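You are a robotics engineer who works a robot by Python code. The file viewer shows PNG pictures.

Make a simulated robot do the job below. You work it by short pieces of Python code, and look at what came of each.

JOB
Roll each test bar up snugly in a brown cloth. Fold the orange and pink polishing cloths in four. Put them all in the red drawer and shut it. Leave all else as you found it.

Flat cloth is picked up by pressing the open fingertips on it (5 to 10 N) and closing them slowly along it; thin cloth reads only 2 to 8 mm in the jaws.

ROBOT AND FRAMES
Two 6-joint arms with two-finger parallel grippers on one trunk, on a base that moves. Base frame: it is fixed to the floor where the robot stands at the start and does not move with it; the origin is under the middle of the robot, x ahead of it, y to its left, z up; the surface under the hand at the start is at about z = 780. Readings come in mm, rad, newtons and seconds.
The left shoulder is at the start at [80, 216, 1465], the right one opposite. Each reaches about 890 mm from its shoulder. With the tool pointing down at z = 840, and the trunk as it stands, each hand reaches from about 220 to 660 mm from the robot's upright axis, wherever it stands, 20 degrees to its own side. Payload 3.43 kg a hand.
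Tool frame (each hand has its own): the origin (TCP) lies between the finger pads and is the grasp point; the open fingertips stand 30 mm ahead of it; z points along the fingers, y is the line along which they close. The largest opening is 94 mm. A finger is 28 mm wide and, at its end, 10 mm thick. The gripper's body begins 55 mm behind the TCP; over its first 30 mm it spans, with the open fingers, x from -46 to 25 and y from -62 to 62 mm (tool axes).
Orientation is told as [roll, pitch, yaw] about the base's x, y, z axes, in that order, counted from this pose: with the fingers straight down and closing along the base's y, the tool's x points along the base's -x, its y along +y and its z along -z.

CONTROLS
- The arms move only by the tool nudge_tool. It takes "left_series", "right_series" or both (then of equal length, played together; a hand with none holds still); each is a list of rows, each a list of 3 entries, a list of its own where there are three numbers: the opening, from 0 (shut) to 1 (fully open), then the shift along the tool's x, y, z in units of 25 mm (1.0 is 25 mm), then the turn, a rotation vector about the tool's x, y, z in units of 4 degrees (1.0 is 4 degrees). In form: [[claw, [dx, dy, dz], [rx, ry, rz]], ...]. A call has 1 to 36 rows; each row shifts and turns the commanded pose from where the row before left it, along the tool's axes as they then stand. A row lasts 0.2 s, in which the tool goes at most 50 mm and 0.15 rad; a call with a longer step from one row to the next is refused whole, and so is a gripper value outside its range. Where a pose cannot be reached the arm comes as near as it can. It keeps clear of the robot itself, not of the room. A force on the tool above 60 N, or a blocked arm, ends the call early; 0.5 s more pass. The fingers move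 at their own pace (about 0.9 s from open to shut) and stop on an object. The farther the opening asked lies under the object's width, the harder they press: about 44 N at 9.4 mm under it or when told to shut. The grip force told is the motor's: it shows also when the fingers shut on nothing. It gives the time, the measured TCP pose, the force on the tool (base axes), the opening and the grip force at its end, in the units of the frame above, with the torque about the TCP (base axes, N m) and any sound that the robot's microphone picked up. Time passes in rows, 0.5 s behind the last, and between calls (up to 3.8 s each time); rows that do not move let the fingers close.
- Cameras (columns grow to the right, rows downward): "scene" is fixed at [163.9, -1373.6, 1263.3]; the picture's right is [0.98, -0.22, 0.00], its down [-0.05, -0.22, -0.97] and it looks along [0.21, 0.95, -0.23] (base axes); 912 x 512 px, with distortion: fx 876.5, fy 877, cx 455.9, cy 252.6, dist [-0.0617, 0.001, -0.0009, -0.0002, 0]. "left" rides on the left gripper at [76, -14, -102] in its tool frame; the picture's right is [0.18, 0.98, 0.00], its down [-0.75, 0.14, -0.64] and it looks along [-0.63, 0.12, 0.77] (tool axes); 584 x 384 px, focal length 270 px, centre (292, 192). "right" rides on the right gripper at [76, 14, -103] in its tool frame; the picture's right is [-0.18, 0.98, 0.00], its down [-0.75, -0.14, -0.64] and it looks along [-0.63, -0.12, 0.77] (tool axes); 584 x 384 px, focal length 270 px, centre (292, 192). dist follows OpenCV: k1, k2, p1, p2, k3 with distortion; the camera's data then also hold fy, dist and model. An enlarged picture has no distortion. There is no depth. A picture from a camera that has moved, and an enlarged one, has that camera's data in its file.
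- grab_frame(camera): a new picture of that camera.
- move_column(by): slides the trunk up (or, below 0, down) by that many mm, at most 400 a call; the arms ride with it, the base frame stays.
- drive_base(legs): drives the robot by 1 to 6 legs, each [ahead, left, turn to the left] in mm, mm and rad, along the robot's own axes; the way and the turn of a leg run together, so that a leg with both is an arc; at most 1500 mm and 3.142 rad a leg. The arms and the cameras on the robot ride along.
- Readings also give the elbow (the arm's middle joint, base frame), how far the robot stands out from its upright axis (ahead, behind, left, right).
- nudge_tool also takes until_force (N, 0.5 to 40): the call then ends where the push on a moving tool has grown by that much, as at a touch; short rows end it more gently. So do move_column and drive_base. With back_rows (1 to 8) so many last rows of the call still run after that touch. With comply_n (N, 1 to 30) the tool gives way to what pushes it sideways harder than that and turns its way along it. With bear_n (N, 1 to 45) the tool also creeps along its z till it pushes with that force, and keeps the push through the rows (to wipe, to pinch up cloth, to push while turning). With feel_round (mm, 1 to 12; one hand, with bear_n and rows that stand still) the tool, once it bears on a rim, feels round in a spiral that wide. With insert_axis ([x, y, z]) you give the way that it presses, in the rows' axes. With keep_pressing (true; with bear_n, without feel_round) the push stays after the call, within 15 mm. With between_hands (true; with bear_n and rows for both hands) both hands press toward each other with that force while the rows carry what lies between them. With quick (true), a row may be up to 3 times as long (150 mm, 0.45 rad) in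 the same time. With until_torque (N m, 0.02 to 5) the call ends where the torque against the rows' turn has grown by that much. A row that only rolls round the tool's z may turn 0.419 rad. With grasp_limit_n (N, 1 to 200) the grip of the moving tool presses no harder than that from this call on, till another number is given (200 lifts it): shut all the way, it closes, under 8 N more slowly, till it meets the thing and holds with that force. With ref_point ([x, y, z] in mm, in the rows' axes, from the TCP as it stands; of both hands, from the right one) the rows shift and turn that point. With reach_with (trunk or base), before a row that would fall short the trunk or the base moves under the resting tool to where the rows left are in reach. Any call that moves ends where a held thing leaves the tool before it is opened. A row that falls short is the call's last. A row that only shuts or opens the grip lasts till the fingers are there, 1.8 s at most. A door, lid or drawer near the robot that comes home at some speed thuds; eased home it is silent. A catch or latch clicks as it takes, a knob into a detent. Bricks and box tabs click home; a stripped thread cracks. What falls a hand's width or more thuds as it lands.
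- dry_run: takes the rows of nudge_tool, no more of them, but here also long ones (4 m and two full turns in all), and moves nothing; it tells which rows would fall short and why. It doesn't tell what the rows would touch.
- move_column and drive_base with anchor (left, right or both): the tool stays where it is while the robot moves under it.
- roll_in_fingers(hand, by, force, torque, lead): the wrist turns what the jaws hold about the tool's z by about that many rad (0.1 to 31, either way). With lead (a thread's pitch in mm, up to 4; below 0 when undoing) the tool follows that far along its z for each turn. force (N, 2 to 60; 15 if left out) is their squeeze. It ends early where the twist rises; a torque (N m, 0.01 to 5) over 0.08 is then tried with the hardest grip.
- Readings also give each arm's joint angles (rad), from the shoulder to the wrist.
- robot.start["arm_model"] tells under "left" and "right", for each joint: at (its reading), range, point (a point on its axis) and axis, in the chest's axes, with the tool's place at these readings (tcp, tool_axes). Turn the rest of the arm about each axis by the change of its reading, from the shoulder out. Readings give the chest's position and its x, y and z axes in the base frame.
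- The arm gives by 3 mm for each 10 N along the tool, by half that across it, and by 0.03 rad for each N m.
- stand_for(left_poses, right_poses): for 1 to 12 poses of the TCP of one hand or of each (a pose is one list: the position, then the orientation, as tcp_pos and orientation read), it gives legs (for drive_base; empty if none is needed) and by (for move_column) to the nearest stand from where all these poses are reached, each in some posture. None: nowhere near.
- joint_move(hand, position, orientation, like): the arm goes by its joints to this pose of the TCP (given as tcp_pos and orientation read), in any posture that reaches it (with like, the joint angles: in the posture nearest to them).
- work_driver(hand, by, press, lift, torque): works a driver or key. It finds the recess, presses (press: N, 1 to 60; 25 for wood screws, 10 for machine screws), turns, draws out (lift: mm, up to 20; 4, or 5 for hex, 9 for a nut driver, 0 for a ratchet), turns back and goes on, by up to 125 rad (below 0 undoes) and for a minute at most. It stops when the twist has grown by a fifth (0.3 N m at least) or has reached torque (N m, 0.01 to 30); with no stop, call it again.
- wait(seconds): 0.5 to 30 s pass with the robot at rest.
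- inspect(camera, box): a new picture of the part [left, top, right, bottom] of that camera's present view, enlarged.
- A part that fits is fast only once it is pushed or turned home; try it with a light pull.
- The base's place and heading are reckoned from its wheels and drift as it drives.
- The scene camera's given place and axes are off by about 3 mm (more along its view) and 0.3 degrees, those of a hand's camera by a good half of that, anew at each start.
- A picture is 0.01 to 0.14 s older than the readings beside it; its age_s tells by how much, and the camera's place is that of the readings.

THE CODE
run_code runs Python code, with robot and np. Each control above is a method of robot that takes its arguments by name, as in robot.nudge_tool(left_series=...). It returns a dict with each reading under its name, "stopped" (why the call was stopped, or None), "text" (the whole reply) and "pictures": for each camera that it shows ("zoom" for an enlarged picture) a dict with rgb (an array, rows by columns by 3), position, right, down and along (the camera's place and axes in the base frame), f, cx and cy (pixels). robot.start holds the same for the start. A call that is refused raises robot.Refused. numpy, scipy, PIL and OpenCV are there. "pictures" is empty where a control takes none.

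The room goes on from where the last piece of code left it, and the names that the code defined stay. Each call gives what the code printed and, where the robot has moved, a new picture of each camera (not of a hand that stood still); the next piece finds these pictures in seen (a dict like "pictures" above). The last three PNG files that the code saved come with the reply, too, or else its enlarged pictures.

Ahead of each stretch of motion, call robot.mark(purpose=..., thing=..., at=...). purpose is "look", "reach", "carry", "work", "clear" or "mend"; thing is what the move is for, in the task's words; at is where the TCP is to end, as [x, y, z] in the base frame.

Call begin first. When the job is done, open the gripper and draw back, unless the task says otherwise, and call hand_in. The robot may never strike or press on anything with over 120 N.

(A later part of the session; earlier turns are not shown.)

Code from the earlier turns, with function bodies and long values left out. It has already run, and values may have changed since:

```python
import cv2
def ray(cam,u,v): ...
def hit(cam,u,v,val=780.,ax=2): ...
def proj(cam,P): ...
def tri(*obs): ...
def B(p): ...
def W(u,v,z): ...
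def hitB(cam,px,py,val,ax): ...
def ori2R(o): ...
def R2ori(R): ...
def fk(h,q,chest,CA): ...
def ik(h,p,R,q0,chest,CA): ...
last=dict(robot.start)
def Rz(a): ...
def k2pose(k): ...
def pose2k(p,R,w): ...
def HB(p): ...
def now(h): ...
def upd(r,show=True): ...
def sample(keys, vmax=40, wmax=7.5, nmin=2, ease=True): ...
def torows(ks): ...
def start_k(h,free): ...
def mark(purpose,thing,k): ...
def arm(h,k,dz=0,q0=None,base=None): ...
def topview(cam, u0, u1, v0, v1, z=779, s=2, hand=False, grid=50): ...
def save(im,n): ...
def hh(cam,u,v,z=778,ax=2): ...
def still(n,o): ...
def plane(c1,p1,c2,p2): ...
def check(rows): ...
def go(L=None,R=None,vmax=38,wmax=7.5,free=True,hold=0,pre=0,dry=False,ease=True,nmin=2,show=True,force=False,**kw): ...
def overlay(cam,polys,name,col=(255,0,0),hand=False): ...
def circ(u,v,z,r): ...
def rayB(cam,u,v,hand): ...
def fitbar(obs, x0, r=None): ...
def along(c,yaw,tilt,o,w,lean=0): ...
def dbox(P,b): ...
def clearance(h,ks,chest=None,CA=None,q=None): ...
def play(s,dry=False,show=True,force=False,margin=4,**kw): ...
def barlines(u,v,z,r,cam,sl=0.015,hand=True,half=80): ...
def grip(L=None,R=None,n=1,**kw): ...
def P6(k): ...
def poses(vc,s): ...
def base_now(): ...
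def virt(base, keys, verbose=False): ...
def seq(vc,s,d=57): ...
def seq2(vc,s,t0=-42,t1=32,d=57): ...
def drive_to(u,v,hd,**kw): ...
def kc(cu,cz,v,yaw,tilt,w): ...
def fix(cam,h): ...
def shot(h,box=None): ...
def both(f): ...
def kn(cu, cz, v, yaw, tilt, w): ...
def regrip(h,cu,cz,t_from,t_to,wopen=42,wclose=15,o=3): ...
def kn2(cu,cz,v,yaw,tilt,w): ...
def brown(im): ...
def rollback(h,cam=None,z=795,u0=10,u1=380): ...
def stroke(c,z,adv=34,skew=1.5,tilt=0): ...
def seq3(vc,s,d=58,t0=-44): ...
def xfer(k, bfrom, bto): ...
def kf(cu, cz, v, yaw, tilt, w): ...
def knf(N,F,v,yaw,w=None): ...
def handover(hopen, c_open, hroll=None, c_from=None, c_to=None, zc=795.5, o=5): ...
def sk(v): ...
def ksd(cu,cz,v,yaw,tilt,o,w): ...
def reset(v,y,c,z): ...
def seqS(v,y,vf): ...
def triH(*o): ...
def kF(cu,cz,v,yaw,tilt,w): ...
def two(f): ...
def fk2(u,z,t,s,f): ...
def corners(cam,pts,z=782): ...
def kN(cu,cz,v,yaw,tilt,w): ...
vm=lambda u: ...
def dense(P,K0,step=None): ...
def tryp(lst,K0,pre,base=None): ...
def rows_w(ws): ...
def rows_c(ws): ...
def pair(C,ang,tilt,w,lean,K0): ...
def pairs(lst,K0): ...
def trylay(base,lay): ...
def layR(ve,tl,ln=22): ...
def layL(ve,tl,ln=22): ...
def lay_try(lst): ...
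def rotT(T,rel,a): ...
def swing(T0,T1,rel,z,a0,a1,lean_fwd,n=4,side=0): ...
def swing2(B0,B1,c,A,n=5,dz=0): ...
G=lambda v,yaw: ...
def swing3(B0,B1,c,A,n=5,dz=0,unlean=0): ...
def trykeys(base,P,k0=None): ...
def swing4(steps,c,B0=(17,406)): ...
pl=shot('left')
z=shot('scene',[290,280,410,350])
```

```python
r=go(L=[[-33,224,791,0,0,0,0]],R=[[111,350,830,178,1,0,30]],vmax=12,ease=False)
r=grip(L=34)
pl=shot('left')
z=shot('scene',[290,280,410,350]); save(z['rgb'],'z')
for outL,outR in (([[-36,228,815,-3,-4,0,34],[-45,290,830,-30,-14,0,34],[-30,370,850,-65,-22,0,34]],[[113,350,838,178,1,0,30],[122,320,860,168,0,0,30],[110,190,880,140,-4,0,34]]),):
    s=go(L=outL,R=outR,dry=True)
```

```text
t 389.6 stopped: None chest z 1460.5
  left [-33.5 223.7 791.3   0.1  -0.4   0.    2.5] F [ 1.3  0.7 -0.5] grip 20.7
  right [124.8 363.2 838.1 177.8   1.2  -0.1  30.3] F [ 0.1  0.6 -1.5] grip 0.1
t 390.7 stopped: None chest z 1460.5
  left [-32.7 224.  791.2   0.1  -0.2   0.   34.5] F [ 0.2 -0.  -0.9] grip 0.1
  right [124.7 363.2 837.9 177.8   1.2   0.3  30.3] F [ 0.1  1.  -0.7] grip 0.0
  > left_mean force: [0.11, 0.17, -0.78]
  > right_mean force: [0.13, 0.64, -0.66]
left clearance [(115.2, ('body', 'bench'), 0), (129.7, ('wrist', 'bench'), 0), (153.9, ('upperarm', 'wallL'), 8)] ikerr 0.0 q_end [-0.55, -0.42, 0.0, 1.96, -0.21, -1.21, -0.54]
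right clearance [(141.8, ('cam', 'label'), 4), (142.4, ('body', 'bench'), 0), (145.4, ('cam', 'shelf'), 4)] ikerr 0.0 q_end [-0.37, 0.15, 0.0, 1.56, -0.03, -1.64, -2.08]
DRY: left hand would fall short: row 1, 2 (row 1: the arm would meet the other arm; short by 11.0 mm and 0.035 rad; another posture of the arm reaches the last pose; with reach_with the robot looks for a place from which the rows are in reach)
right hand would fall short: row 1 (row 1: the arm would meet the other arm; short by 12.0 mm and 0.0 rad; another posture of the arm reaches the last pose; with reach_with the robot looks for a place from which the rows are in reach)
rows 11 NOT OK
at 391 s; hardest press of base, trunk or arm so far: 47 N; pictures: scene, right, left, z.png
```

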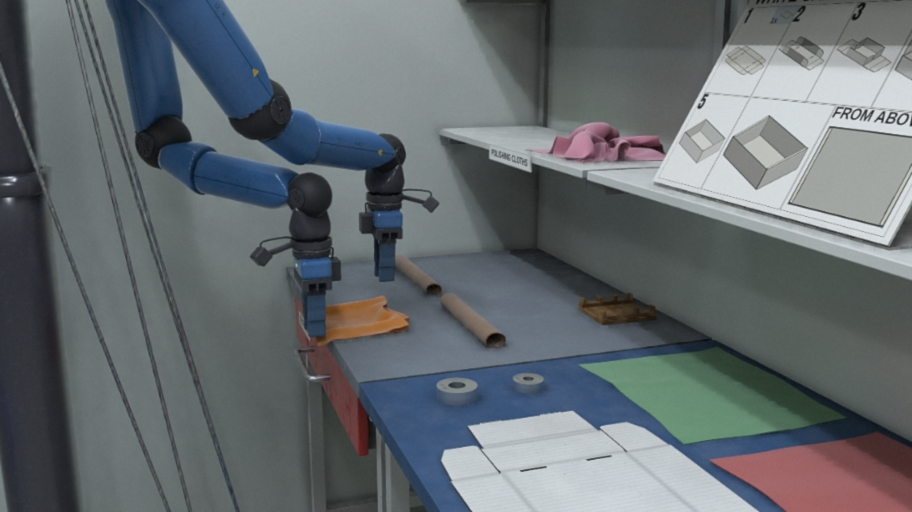

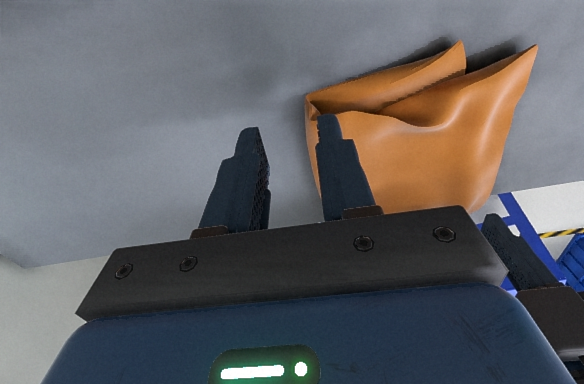

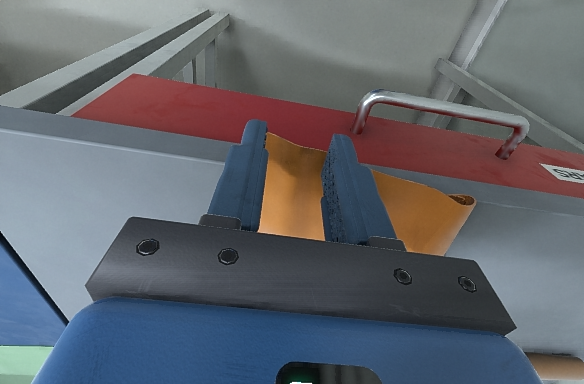

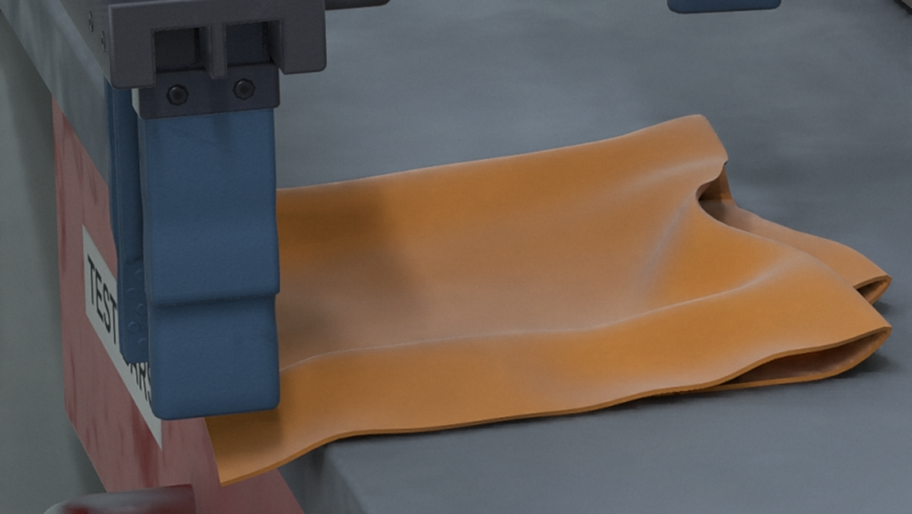

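```python
mark('reach','orange polishing cloth',[-7,222,787,-90,-44,0,0])
r=drive_to(-450,270,0)
pl=shot('left'); pr=shot('right')
save(topview(pl,-60,160,160,400,z=781,s=4,hand=True,grid=20),'t')
z=shot('scene',[290,280,430,360]); save(z['rgb'],'z')
```

```text
leg [-80.3  10. ] 0.002509777405201627
t 392.4 stopped: None chest z 1460.5
  left [-115.5  235.2  792.4    0.2   -0.4    0.    34.5] F [-0.5  0.1 -1.2] grip 0.0
  right [ 41.3 374.8 839.7 178.    0.9   0.2  30.3] F [-2.5  0.1  0.2] grip 0.1
base [-455.   270.4 1460.5    0. ]
at 392 s; hardest press of base, trunk or arm so far: 47 N; pictures: scene, right, left, t.png, z.png
```

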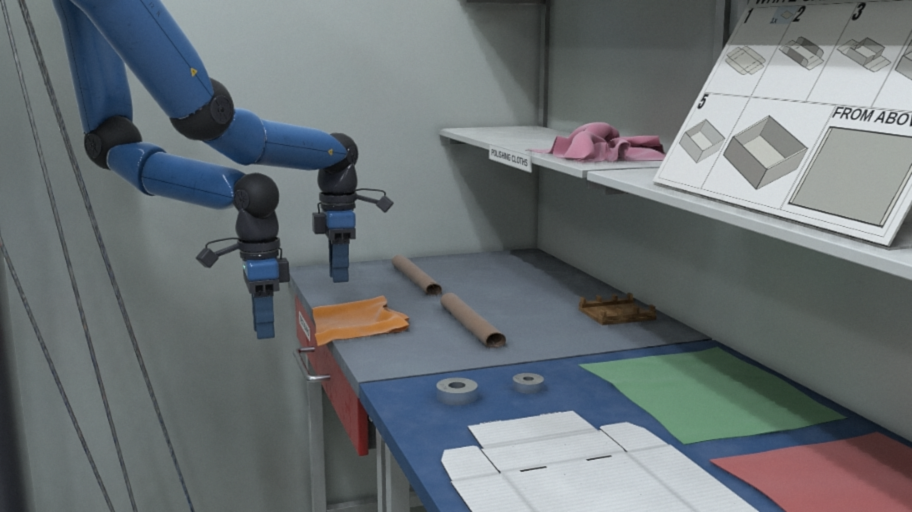

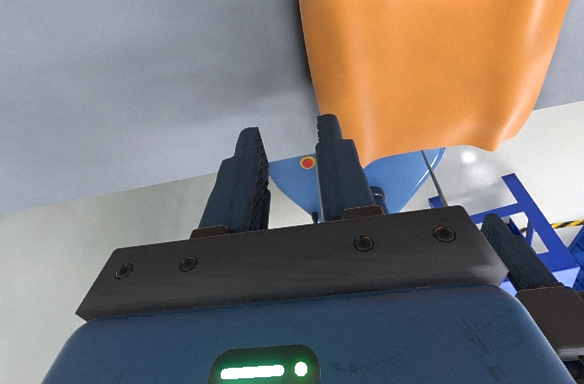

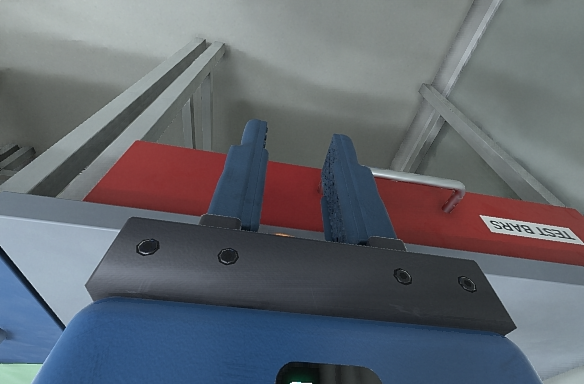

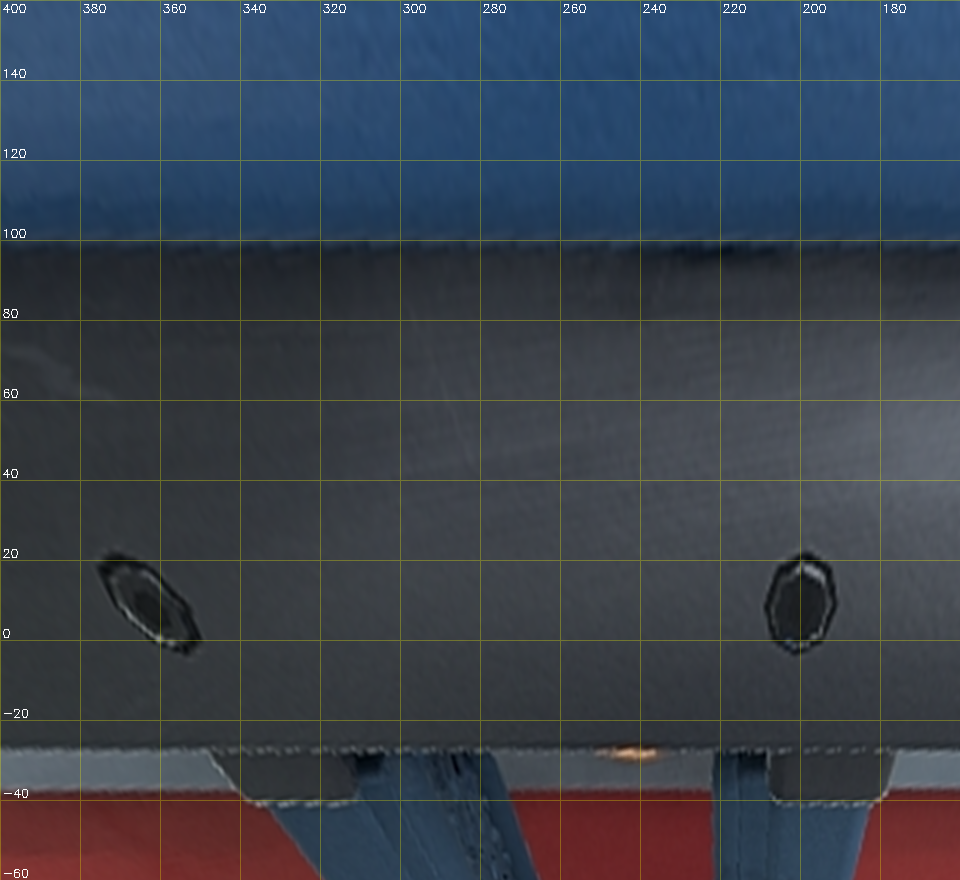

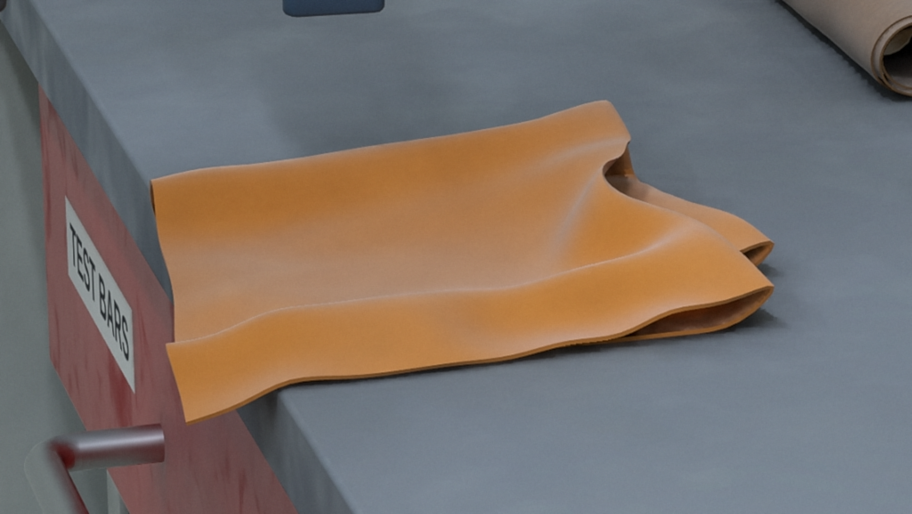

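```python
zr=shot('right',[340,90,560,200]); save(cv2.resize(zr['rgb'],None,fx=1.7,fy=1.7),'zr')
save(topview(pr,-60,160,160,400,z=781,s=4,hand=True,grid=20),'t')
zs=z
```

```text
at 392 s; hardest press of base, trunk or arm so far: 47 N; pictures: zr.png, t.png
```

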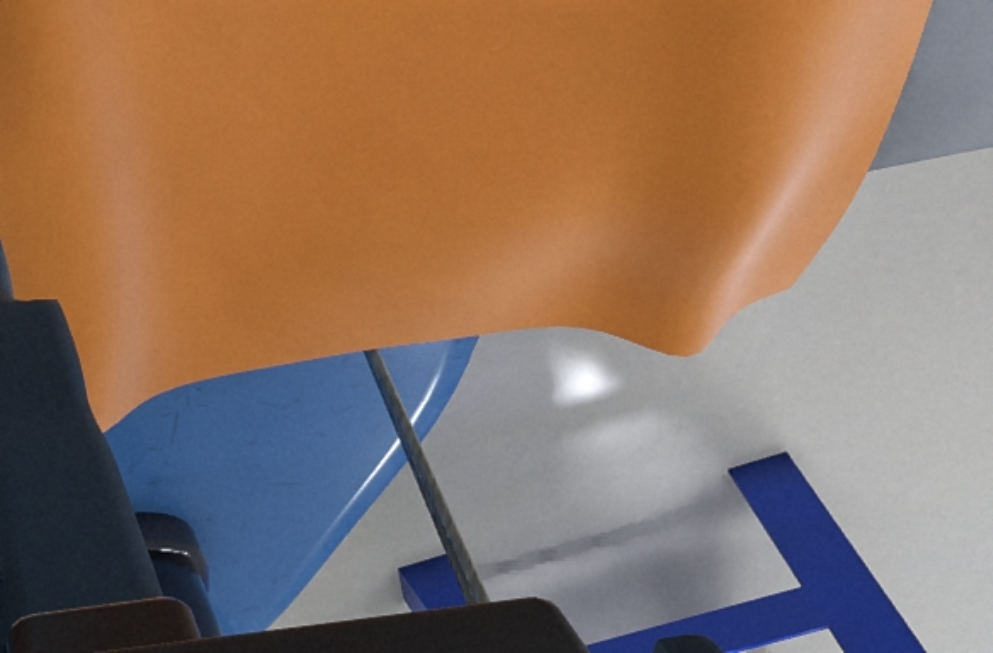

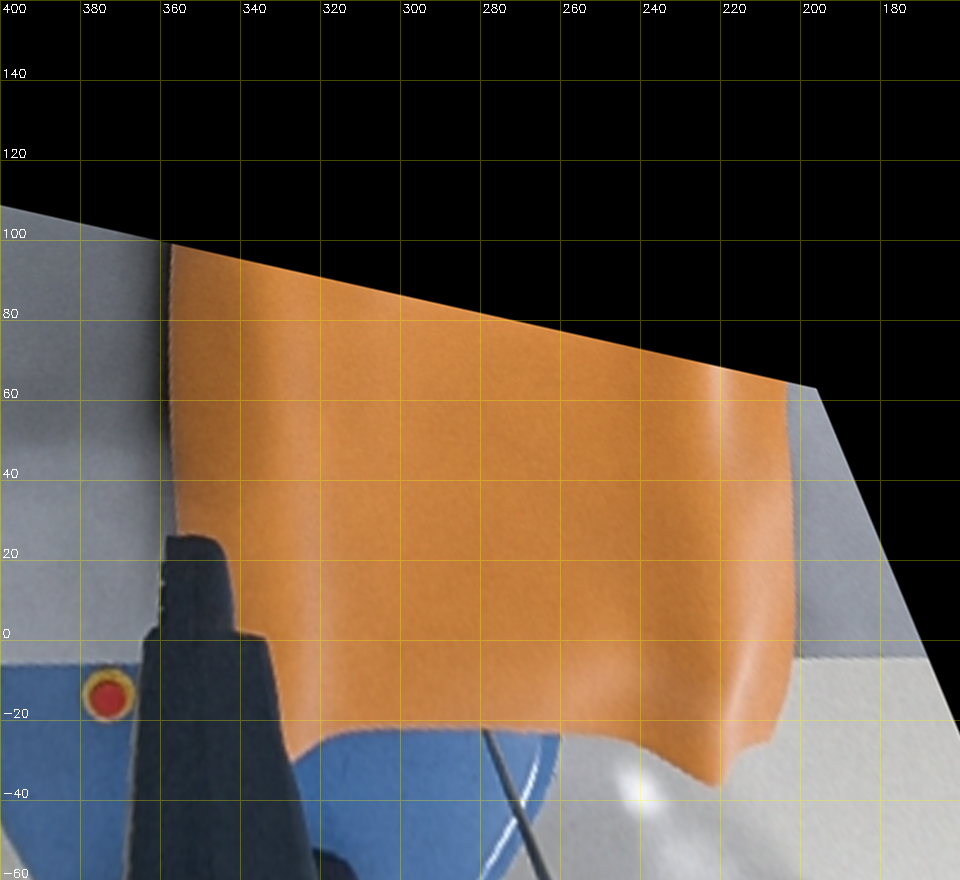

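```python
print('A',triH((zr,790/1.7,288/1.7),(zs,188,422)),'crest',triH((zr,690/1.7,355/1.7),(zs,167,344)))
vA=218
inL=[[-112,262,796,-22,-8,0,38],[-90,285,795,-55,-24,0,40],[-62,235,776,-85,-42,0,40],[-42,vA,768,-90,-46,0,40]]
inR=[[52,365,872,175,0,0,30],[80,270,900,155,0,0,34],[70,120,900,120,-8,0,34],[30,40,890,100,-18,0,34]]
s=go(L=inL,R=inR,dry=True)
flip=[[-10,vA,771,-90,-46,0,40],[-7,vA,787,-90,-46,0,0],[-15,vA+20,840,-70,-38,0,0],[-20,330,930,-10,-25,0,0],[-20,470,930,55,-25,0,0],[-22,510,880,85,-30,0,0]]
s=go(L=inL+flip,R=inR+[inR[-1]]*3+[[0,100,870,92,-28,0,34],[-30,200,830,90,-40,0,34],[-40,262,800,90,-44,0,34]],dry=True,vmax=48,wmax=8)
```

```text
A (array([-28.6, 201.3, 773.2]), [2.5, 2.5]) crest (array([-29.2, 225.4, 787.1]), [2.2, 2.2])
left clearance [(106.4, ('body', 'bench'), 17), (119.1, ('wrist', 'bench'), 17), (140.7, ('cam', 'bench'), 17)] ikerr 0.0 q_end [-1.03, 0.01, 0.0, 1.12, -0.91, -0.89, -0.03]
right clearance [(148.8, ('body', 'bench'), 0), (162.3, ('wrist', 'bench'), 0), (179.1, ('cam', 'bench'), 0)] ikerr 0.0 q_end [0.04, -0.07, 0.0, 1.8, 0.01, -1.42, -1.79]
rows 18 reach ok
left clearance [(82.3, ('body', 'bench'), 19), (95.1, ('wrist', 'bench'), 19), (114.8, ('cam', 'bench'), 19)] ikerr 0.0 q_end [0.1, -0.33, 0.0, 1.95, 0.06, -1.1, 1.37]
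right clearance [(123.5, ('body', 'bench'), 48), (136.3, ('wrist', 'bench'), 48), (155.7, ('cam', 'bench'), 48)] ikerr 0.0 q_end [-0.88, -0.17, 0.0, 1.44, -0.76, -0.89, -0.31]
DRY: left hand would fall short: row 20 (row 20: the arm would meet the robot's body; short by 27.0 mm and 0.0 rad; no clear posture reaches the last pose from here; it does with the base 100.0 mm ahead and 0.0 to the left; it does with the tool turned by [-0.227, -0.052, -0.105] rad about the base axes; with reach_with the robot looks for a place from which the rows are in reach)
rows 49 NOT OK
at 392 s; hardest press of base, trunk or arm so far: 47 N; pictures: scene
```

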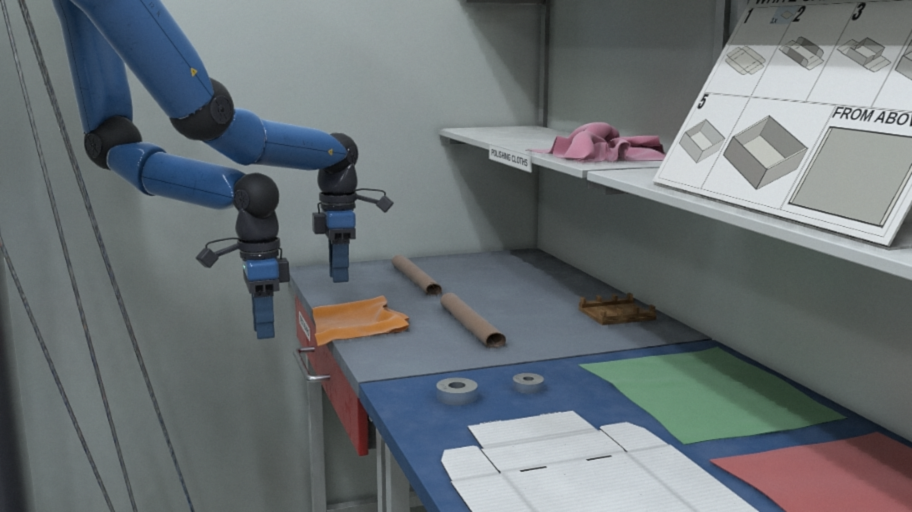

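```python
vA=217
inL=[[-112,262,796,-22,-8,0,45],[-88,285,795,-55,-24,0,56],[-55,238,782,-85,-42,0,60],kN(-50,754,vA,-90,-45,60)]
nxt=[kN(-14,754,vA,-90,-45,60),kN(-10,776,vA,-90,-45,46),kN(-8,786,vA,-90,-45,0)]
s=go(L=inL+nxt,R=inR+[inR[-1]]*3,dry=True)
r=go(L=inL,R=inR)
zl=shot('left',[200,40,520,250]); save(cv2.resize(zl['rgb'],None,fx=1.5,fy=1.5),'zl')
z=shot('scene',[270,290,390,370]); save(z['rgb'],'z')
```

```text
left clearance [(75.2, ('body', 'bench'), 19), (88.1, ('wrist', 'bench'), 19), (106.6, ('cam', 'bench'), 19)] ikerr 0.0 q_end [-0.93, 0.04, 0.0, 1.16, -0.84, -0.87, -0.19]
right clearance [(148.3, ('body', 'bench'), 0), (161.8, ('wrist', 'bench'), 0), (178.6, ('cam', 'bench'), 0)] ikerr 0.0 q_end [0.04, -0.07, 0.0, 1.8, 0.01, -1.42, -1.79]
rows 22 reach ok
t 396.3 stopped: None chest z 1460.5
  left [-26.6 216.4 773.6 -89.6 -44.8   0.4  59.3] F [ 0.   0.3 -2.1] grip 0.1
  right [ 33.2  39.6 888.  100.  -17.8   0.1  33.3] F [0.1 1.8 1.8] grip 0.1
at 396 s; hardest press of base, trunk or arm so far: 47 N; pictures: scene, right, left, zl.png, z.png
```

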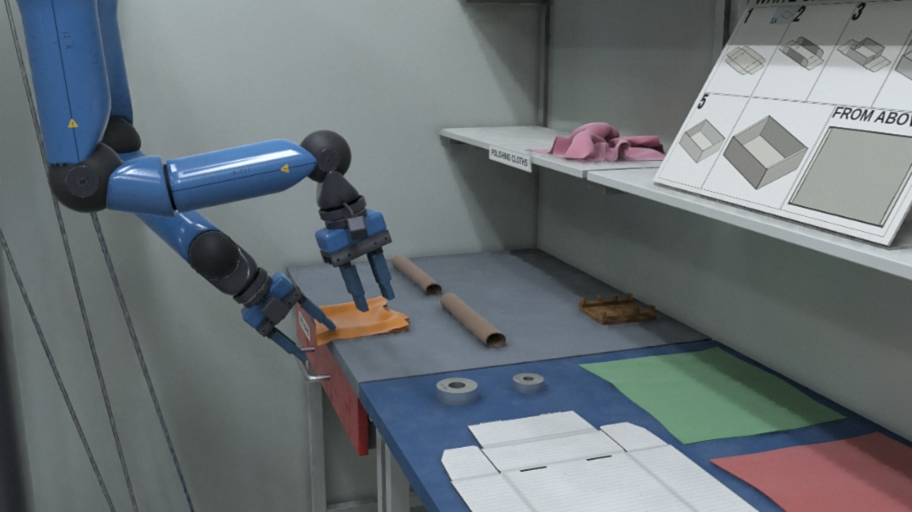

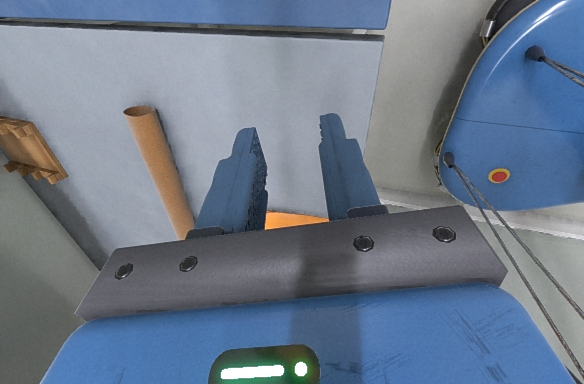

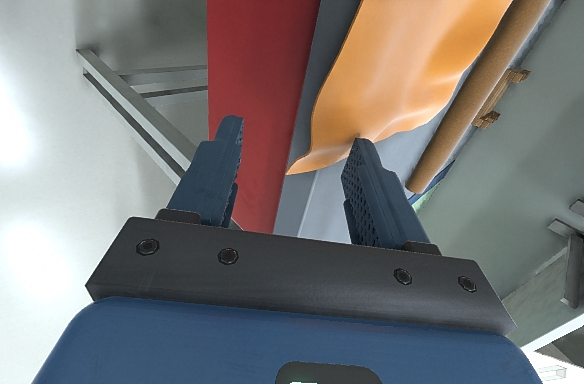

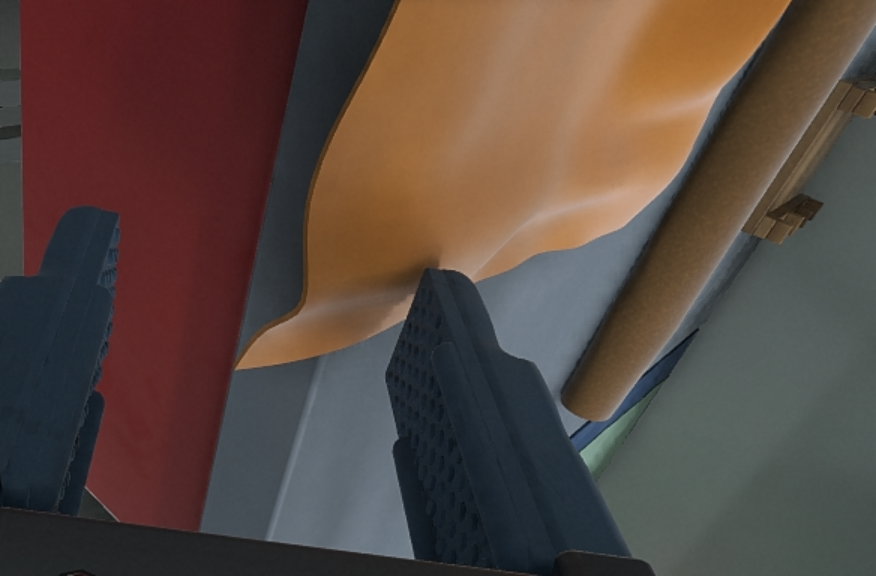

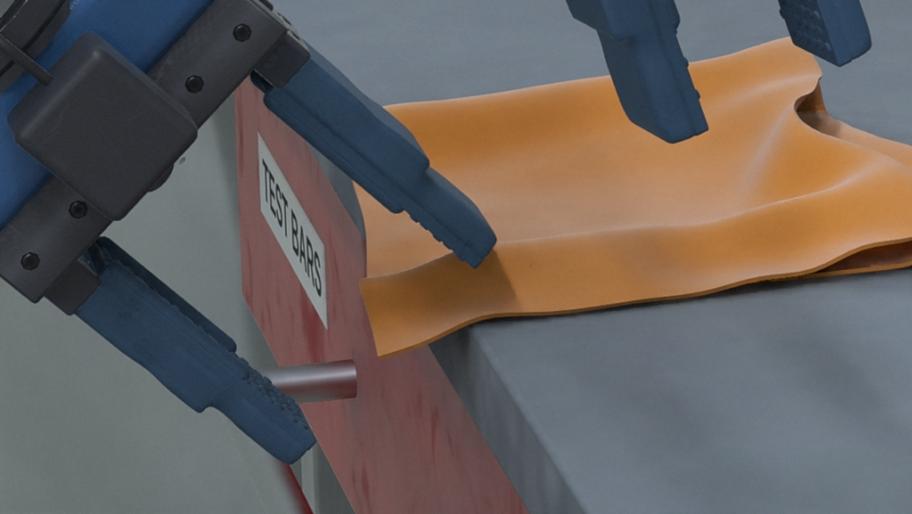

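```python
r=go(L=[kN(-32,758,vA,-90,-45,60),kN(-14,761,vA,-90,-45,60),kN(-10,777,vA,-90,-45,40),[-5,vA,788,-90,-45,0,30]],vmax=10,show=False)
r=grip(L=0)
zl=shot('left',[200,40,520,250]); save(cv2.resize(zl['rgb'],None,fx=1.5,fy=1.5),'zl')
z=shot('scene',[270,290,390,370]); save(z['rgb'],'z')
```

```text
t 399.8 stopped: None chest z 1460.5
  left [ -4.6 217.2 787.9 -90.3 -45.   -0.3   2.1] F [2.  1.5 0.5] grip 42.1
  right [ 33.2  39.6 887.9 100.  -17.8   0.1  33.3] F [1.1 0.8 1.5] grip 0.0
  > left_mean force: [2.42, 1.25, 0.68]
  > right_mean force: [1.03, 0.94, 1.49]
at 400 s; hardest press of base, trunk or arm so far: 47 N; pictures: scene, left, zl.png, z.png
```

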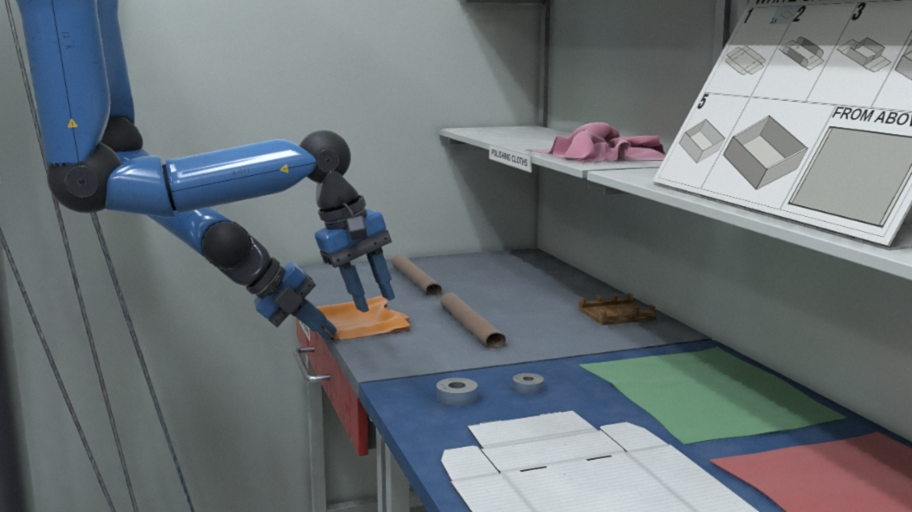

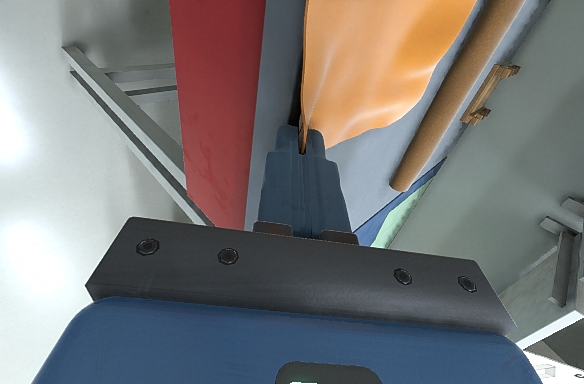

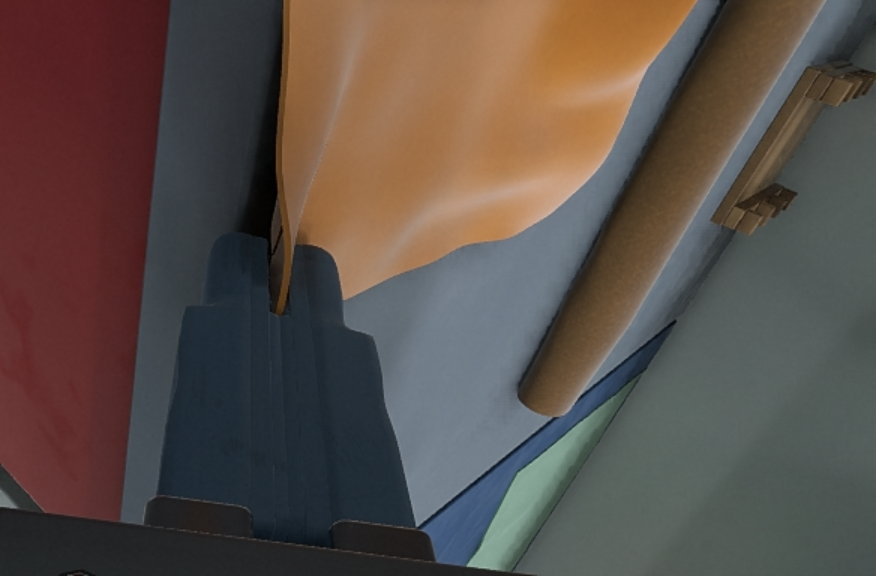

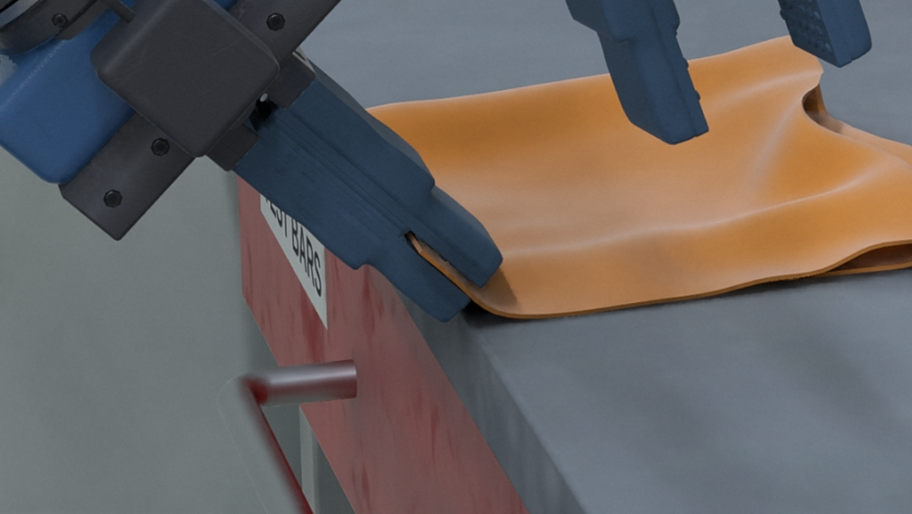

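```python
fl=[[-8,228,825,-78,-42,0,0],[-10,285,885,-35,-33,0,0],[-12,370,912,20,-28,0,0],[-14,440,890,65,-30,0,0]]
rr=[[33,40,888,100,-18,0,34],[20,70,880,97,-22,0,34],[-10,140,855,93,-32,0,36],[-40,222,822,90,-42,0,40]]
mark('mend','orange polishing cloth',fl[-1])
r=go(L=fl,R=rr,vmax=30,wmax=8)
pr=shot('right')
save(topview(pr,-60,200,160,460,z=781,s=3,hand=True,grid=20),'t')
z=shot('scene',[270,230,450,360]); save(z['rgb'],'z')
```

```text
t 404.7 stopped: None chest z 1460.5
  left [-14.4 440.2 889.5  64.9 -30.1   0.1   2.4] F [ 1.7 -1.  -0.5] grip 23.3
  right [-40.3 222.2 822.3  90.2 -42.    0.3  39.3] F [-1.2 -1.1  2.8] grip 0.0
at 405 s; hardest press of base, trunk or arm so far: 47 N; pictures: scene, right, left, t.png, z.png
```

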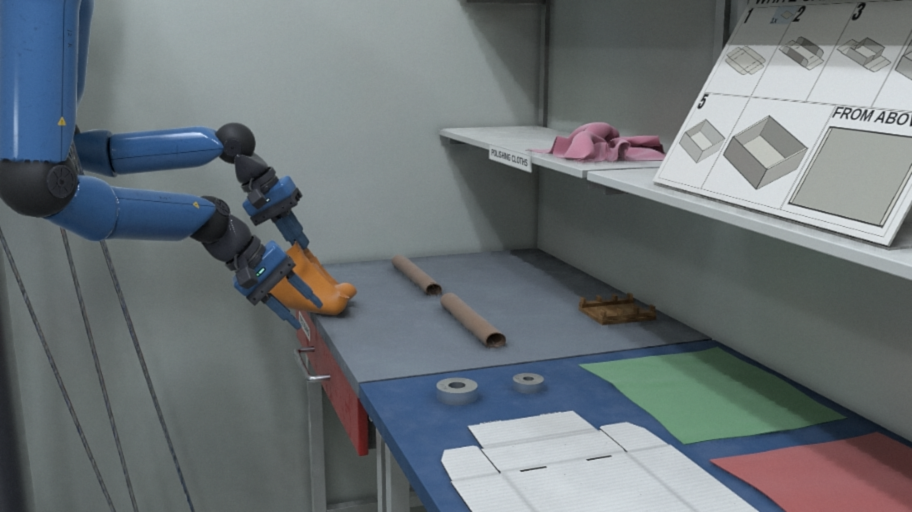

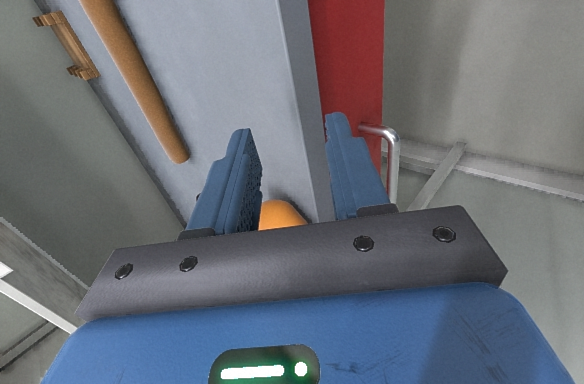

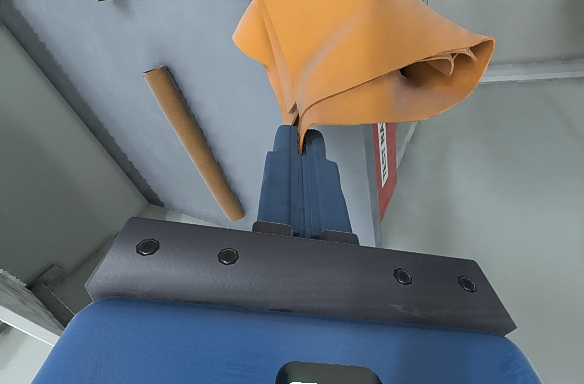

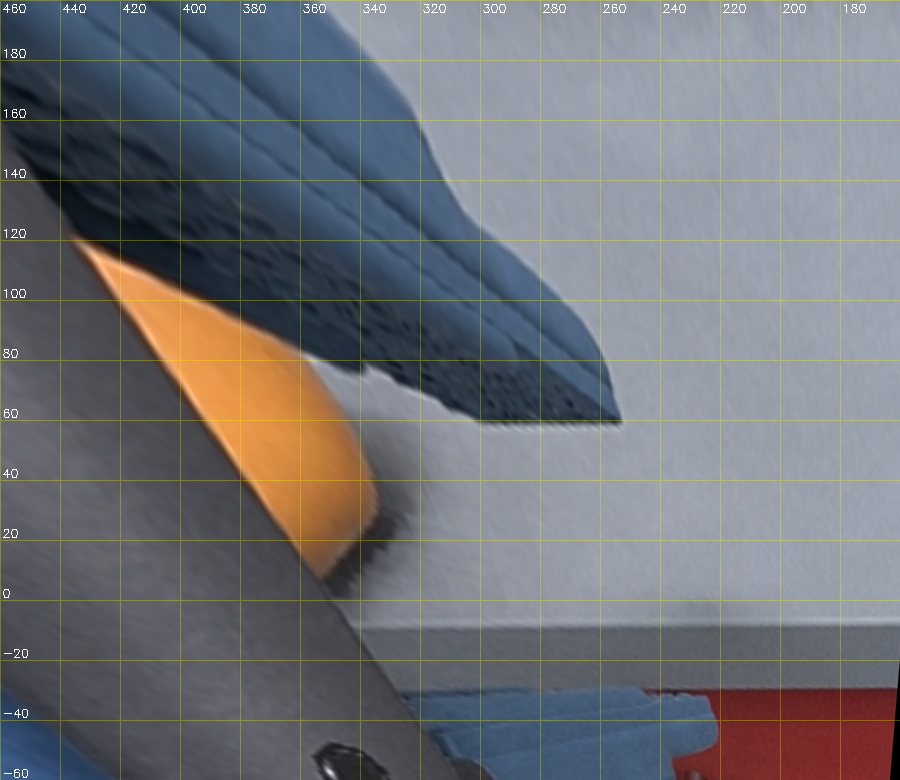

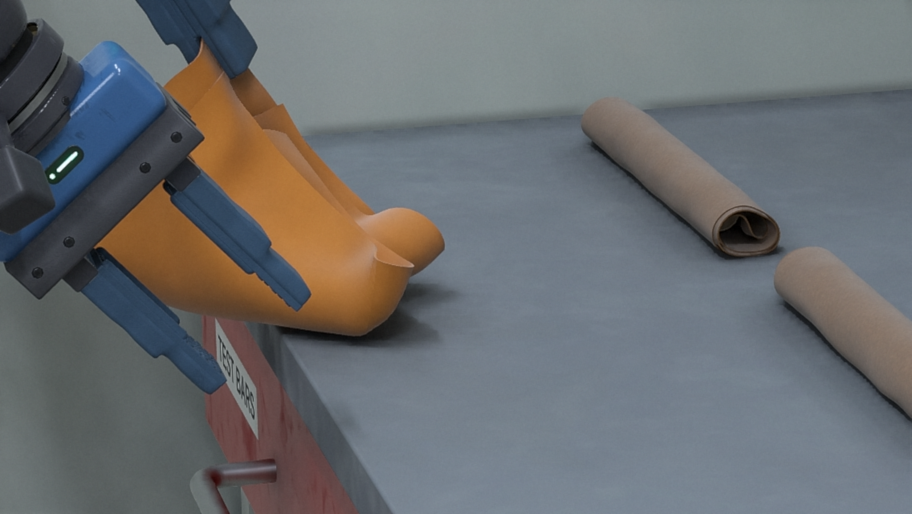

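```python
zl=shot('left',[230,70,380,170]); save(cv2.resize(zl['rgb'],None,fx=1.7,fy=1.7),'zl')
z=shot('scene',[260,225,370,320]); save(z['rgb'],'z')
zl2=shot('left',[220,0,510,170]); save(cv2.resize(zl2['rgb'],None,fx=1.7,fy=1.7),'zl2')
```

```text
at 405 s; hardest press of base, trunk or arm so far: 47 N; pictures: zl.png, z.png, zl2.png
```

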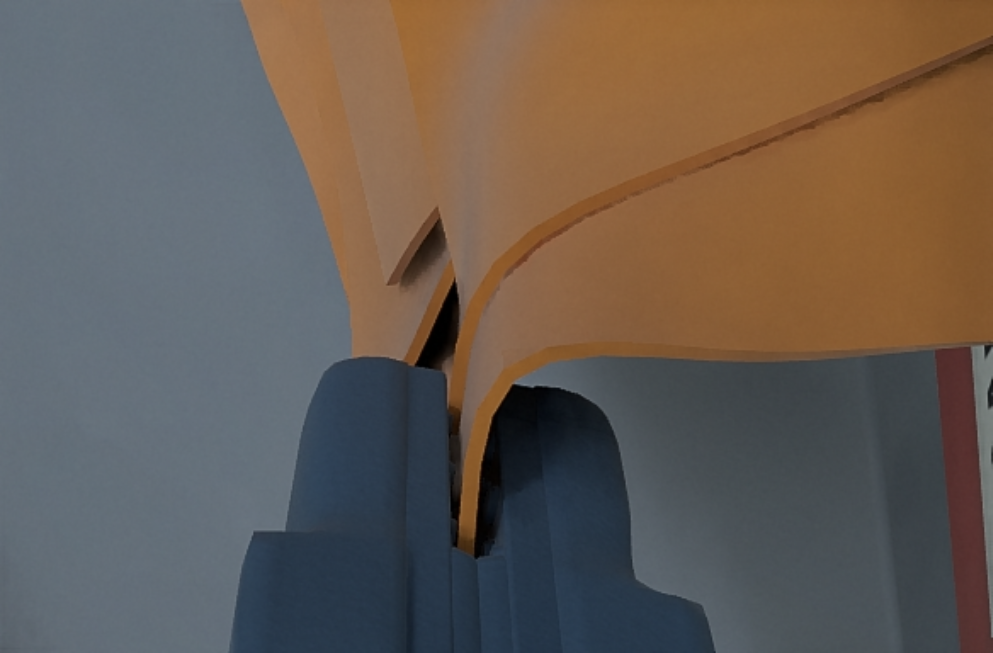

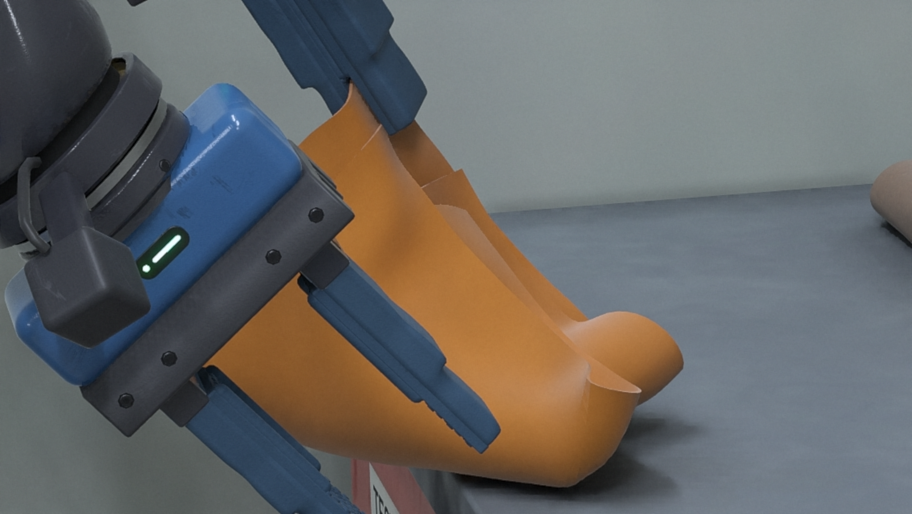

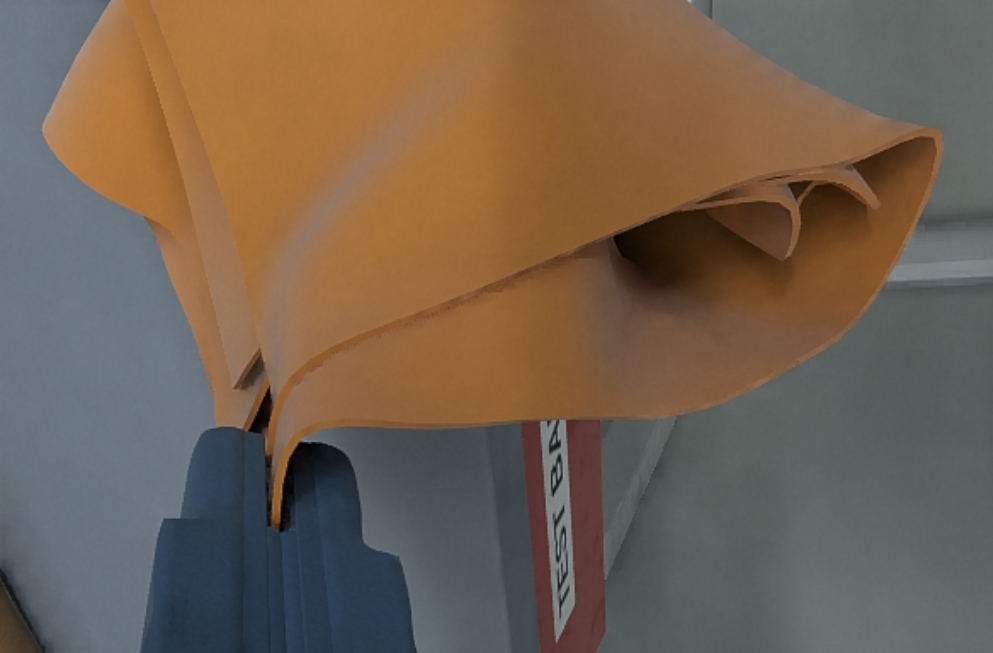

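```python
bk=[[-12,370,900,20,-28,0,0],[-10,280,865,-35,-33,0,0],[-8,215,818,-78,-42,0,0],[-7,196,788,-90,-45,0,0]]
rb=[[-25,140,850,93,-34,0,36],[0,60,872,97,-24,0,34],[10,20,880,98,-22,0,34],[10,15,880,98,-22,0,34]]
s=go(L=bk,R=rb,vmax=30,wmax=8,dry=True)
mark('mend','orange polishing cloth',bk[-1])
r=go(L=bk,R=rb,vmax=30,wmax=8)
zl=shot('left',[200,40,520,250]); save(cv2.resize(zl['rgb'],None,fx=1.5,fy=1.5),'zl')
z=shot('scene',[270,280,430,370]); save(z['rgb'],'z')
```

```text
left clearance [(91.5, ('body', 'bench'), 21), (104.4, ('wrist', 'bench'), 21), (122.6, ('cam', 'bench'), 21)] ikerr 0.0 q_end [-0.97, 0.08, 0.0, 1.12, -0.85, -0.89, -0.15]
right clearance [(140.4, ('body', 'bench'), 0), (153.5, ('wrist', 'bench'), 0), (171.4, ('cam', 'bench'), 0)] ikerr 0.0 q_end [0.13, -0.17, 0.0, 1.86, 0.05, -1.31, -1.85]
rows 22 reach ok
t 409.9 stopped: None chest z 1460.5
  left [ -6.9 195.2 789.5 -89.9 -45.    0.1   2.2] F [-0.2 -0.9 -0.3] grip 22.8
  right [  9.9  14.8 879.4  97.5 -22.1  -0.5  33.3] F [-1.4  0.9  1.7] grip 0.1
at 410 s; hardest press of base, trunk or arm so far: 47 N; pictures: scene, right, left, zl.png, z.png
```

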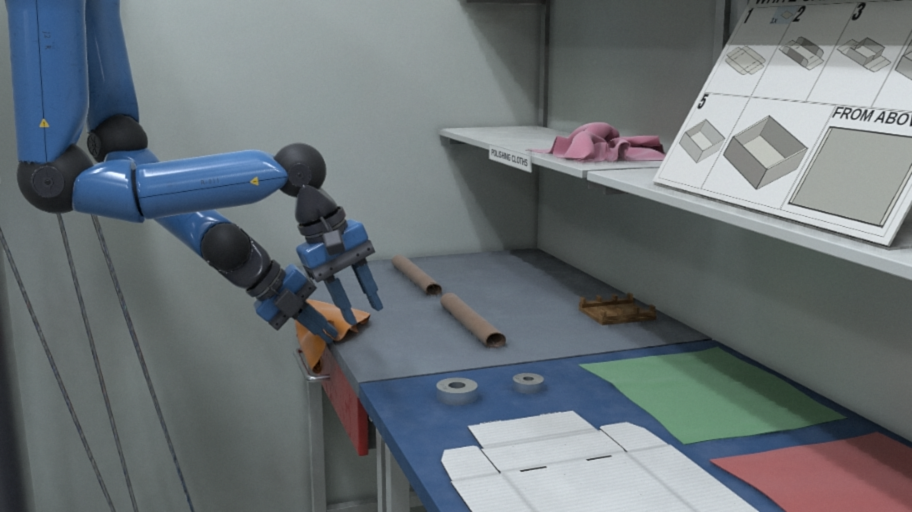

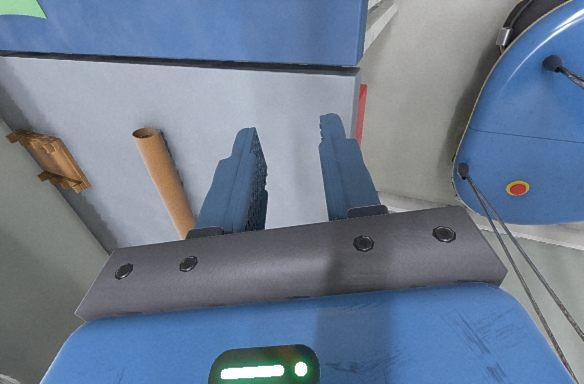

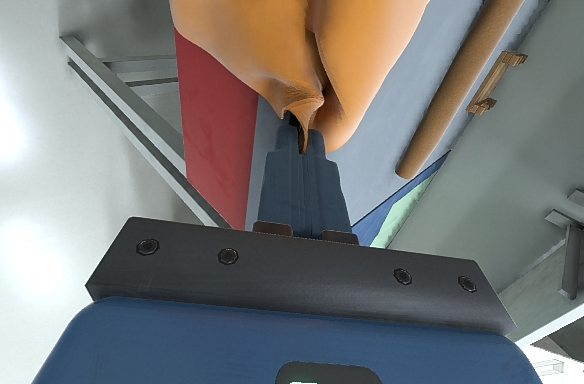

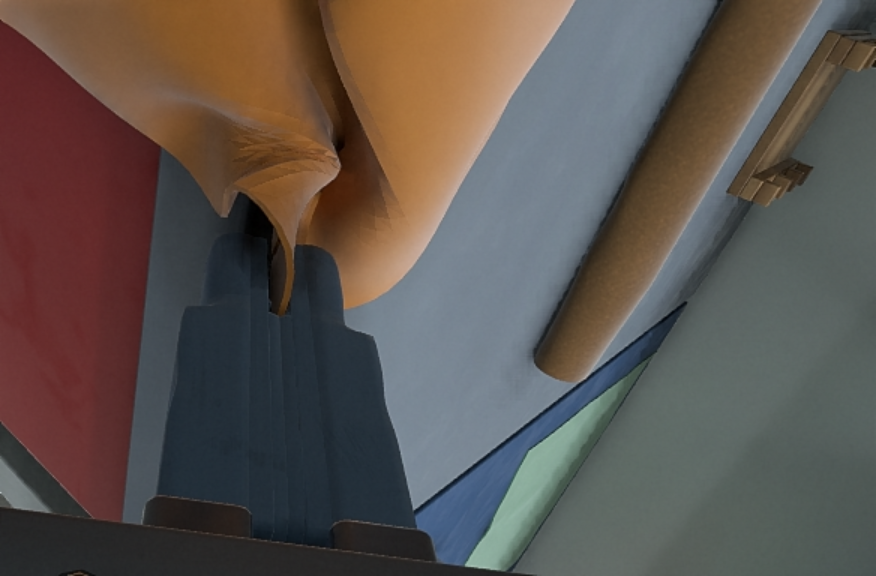

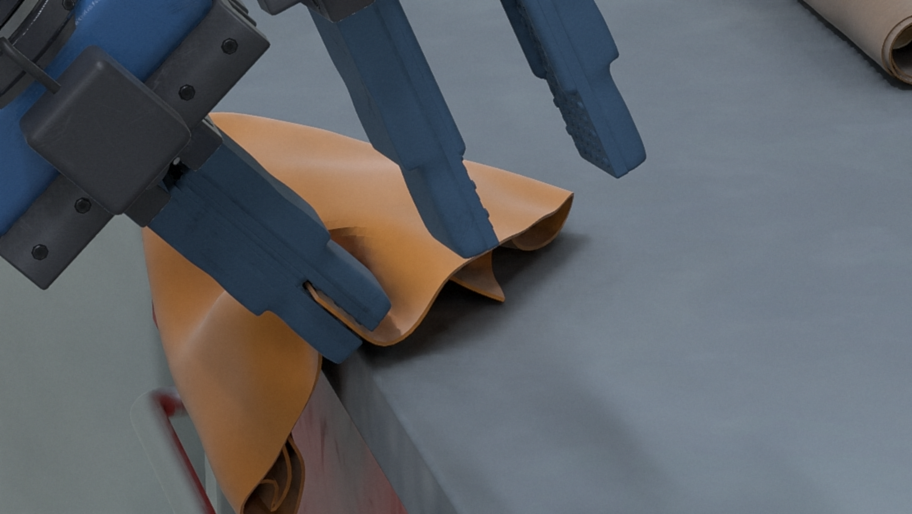

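```python
up_=[[5,215,880,-90,-35,-5,0],[70,280,990,-90,-22,-12,0],[150,365,1008,-90,-15,-20,0]]
s=go(L=up_,vmax=36,dry=True)
r=go(L=up_,vmax=36)
z=shot('scene',[310,150,490,330]); save(z['rgb'],'z')
```

```text
left clearance [(103.4, ('body', 'bench'), 0), (116.2, ('wrist', 'bench'), 0), (132.8, ('cam', 'bench'), 0)] ikerr 0.0 q_end [-0.09, 0.34, 0.0, 1.64, 0.31, -1.66, -1.35]
rows 12 reach ok
t 412.9 stopped: None chest z 1460.5
  left [ 150.8  366.4 1007.3  -89.9  -15.2  -20.1    2.3] F [-0.1 -1.  -3. ] grip 22.7
  right [ 10.1  15.  879.4  97.5 -22.1  -0.5  33.3] F [-1.   0.9  1.8] grip 0.0
at 413 s; hardest press of base, trunk or arm so far: 47 N; pictures: scene, left, z.png
```

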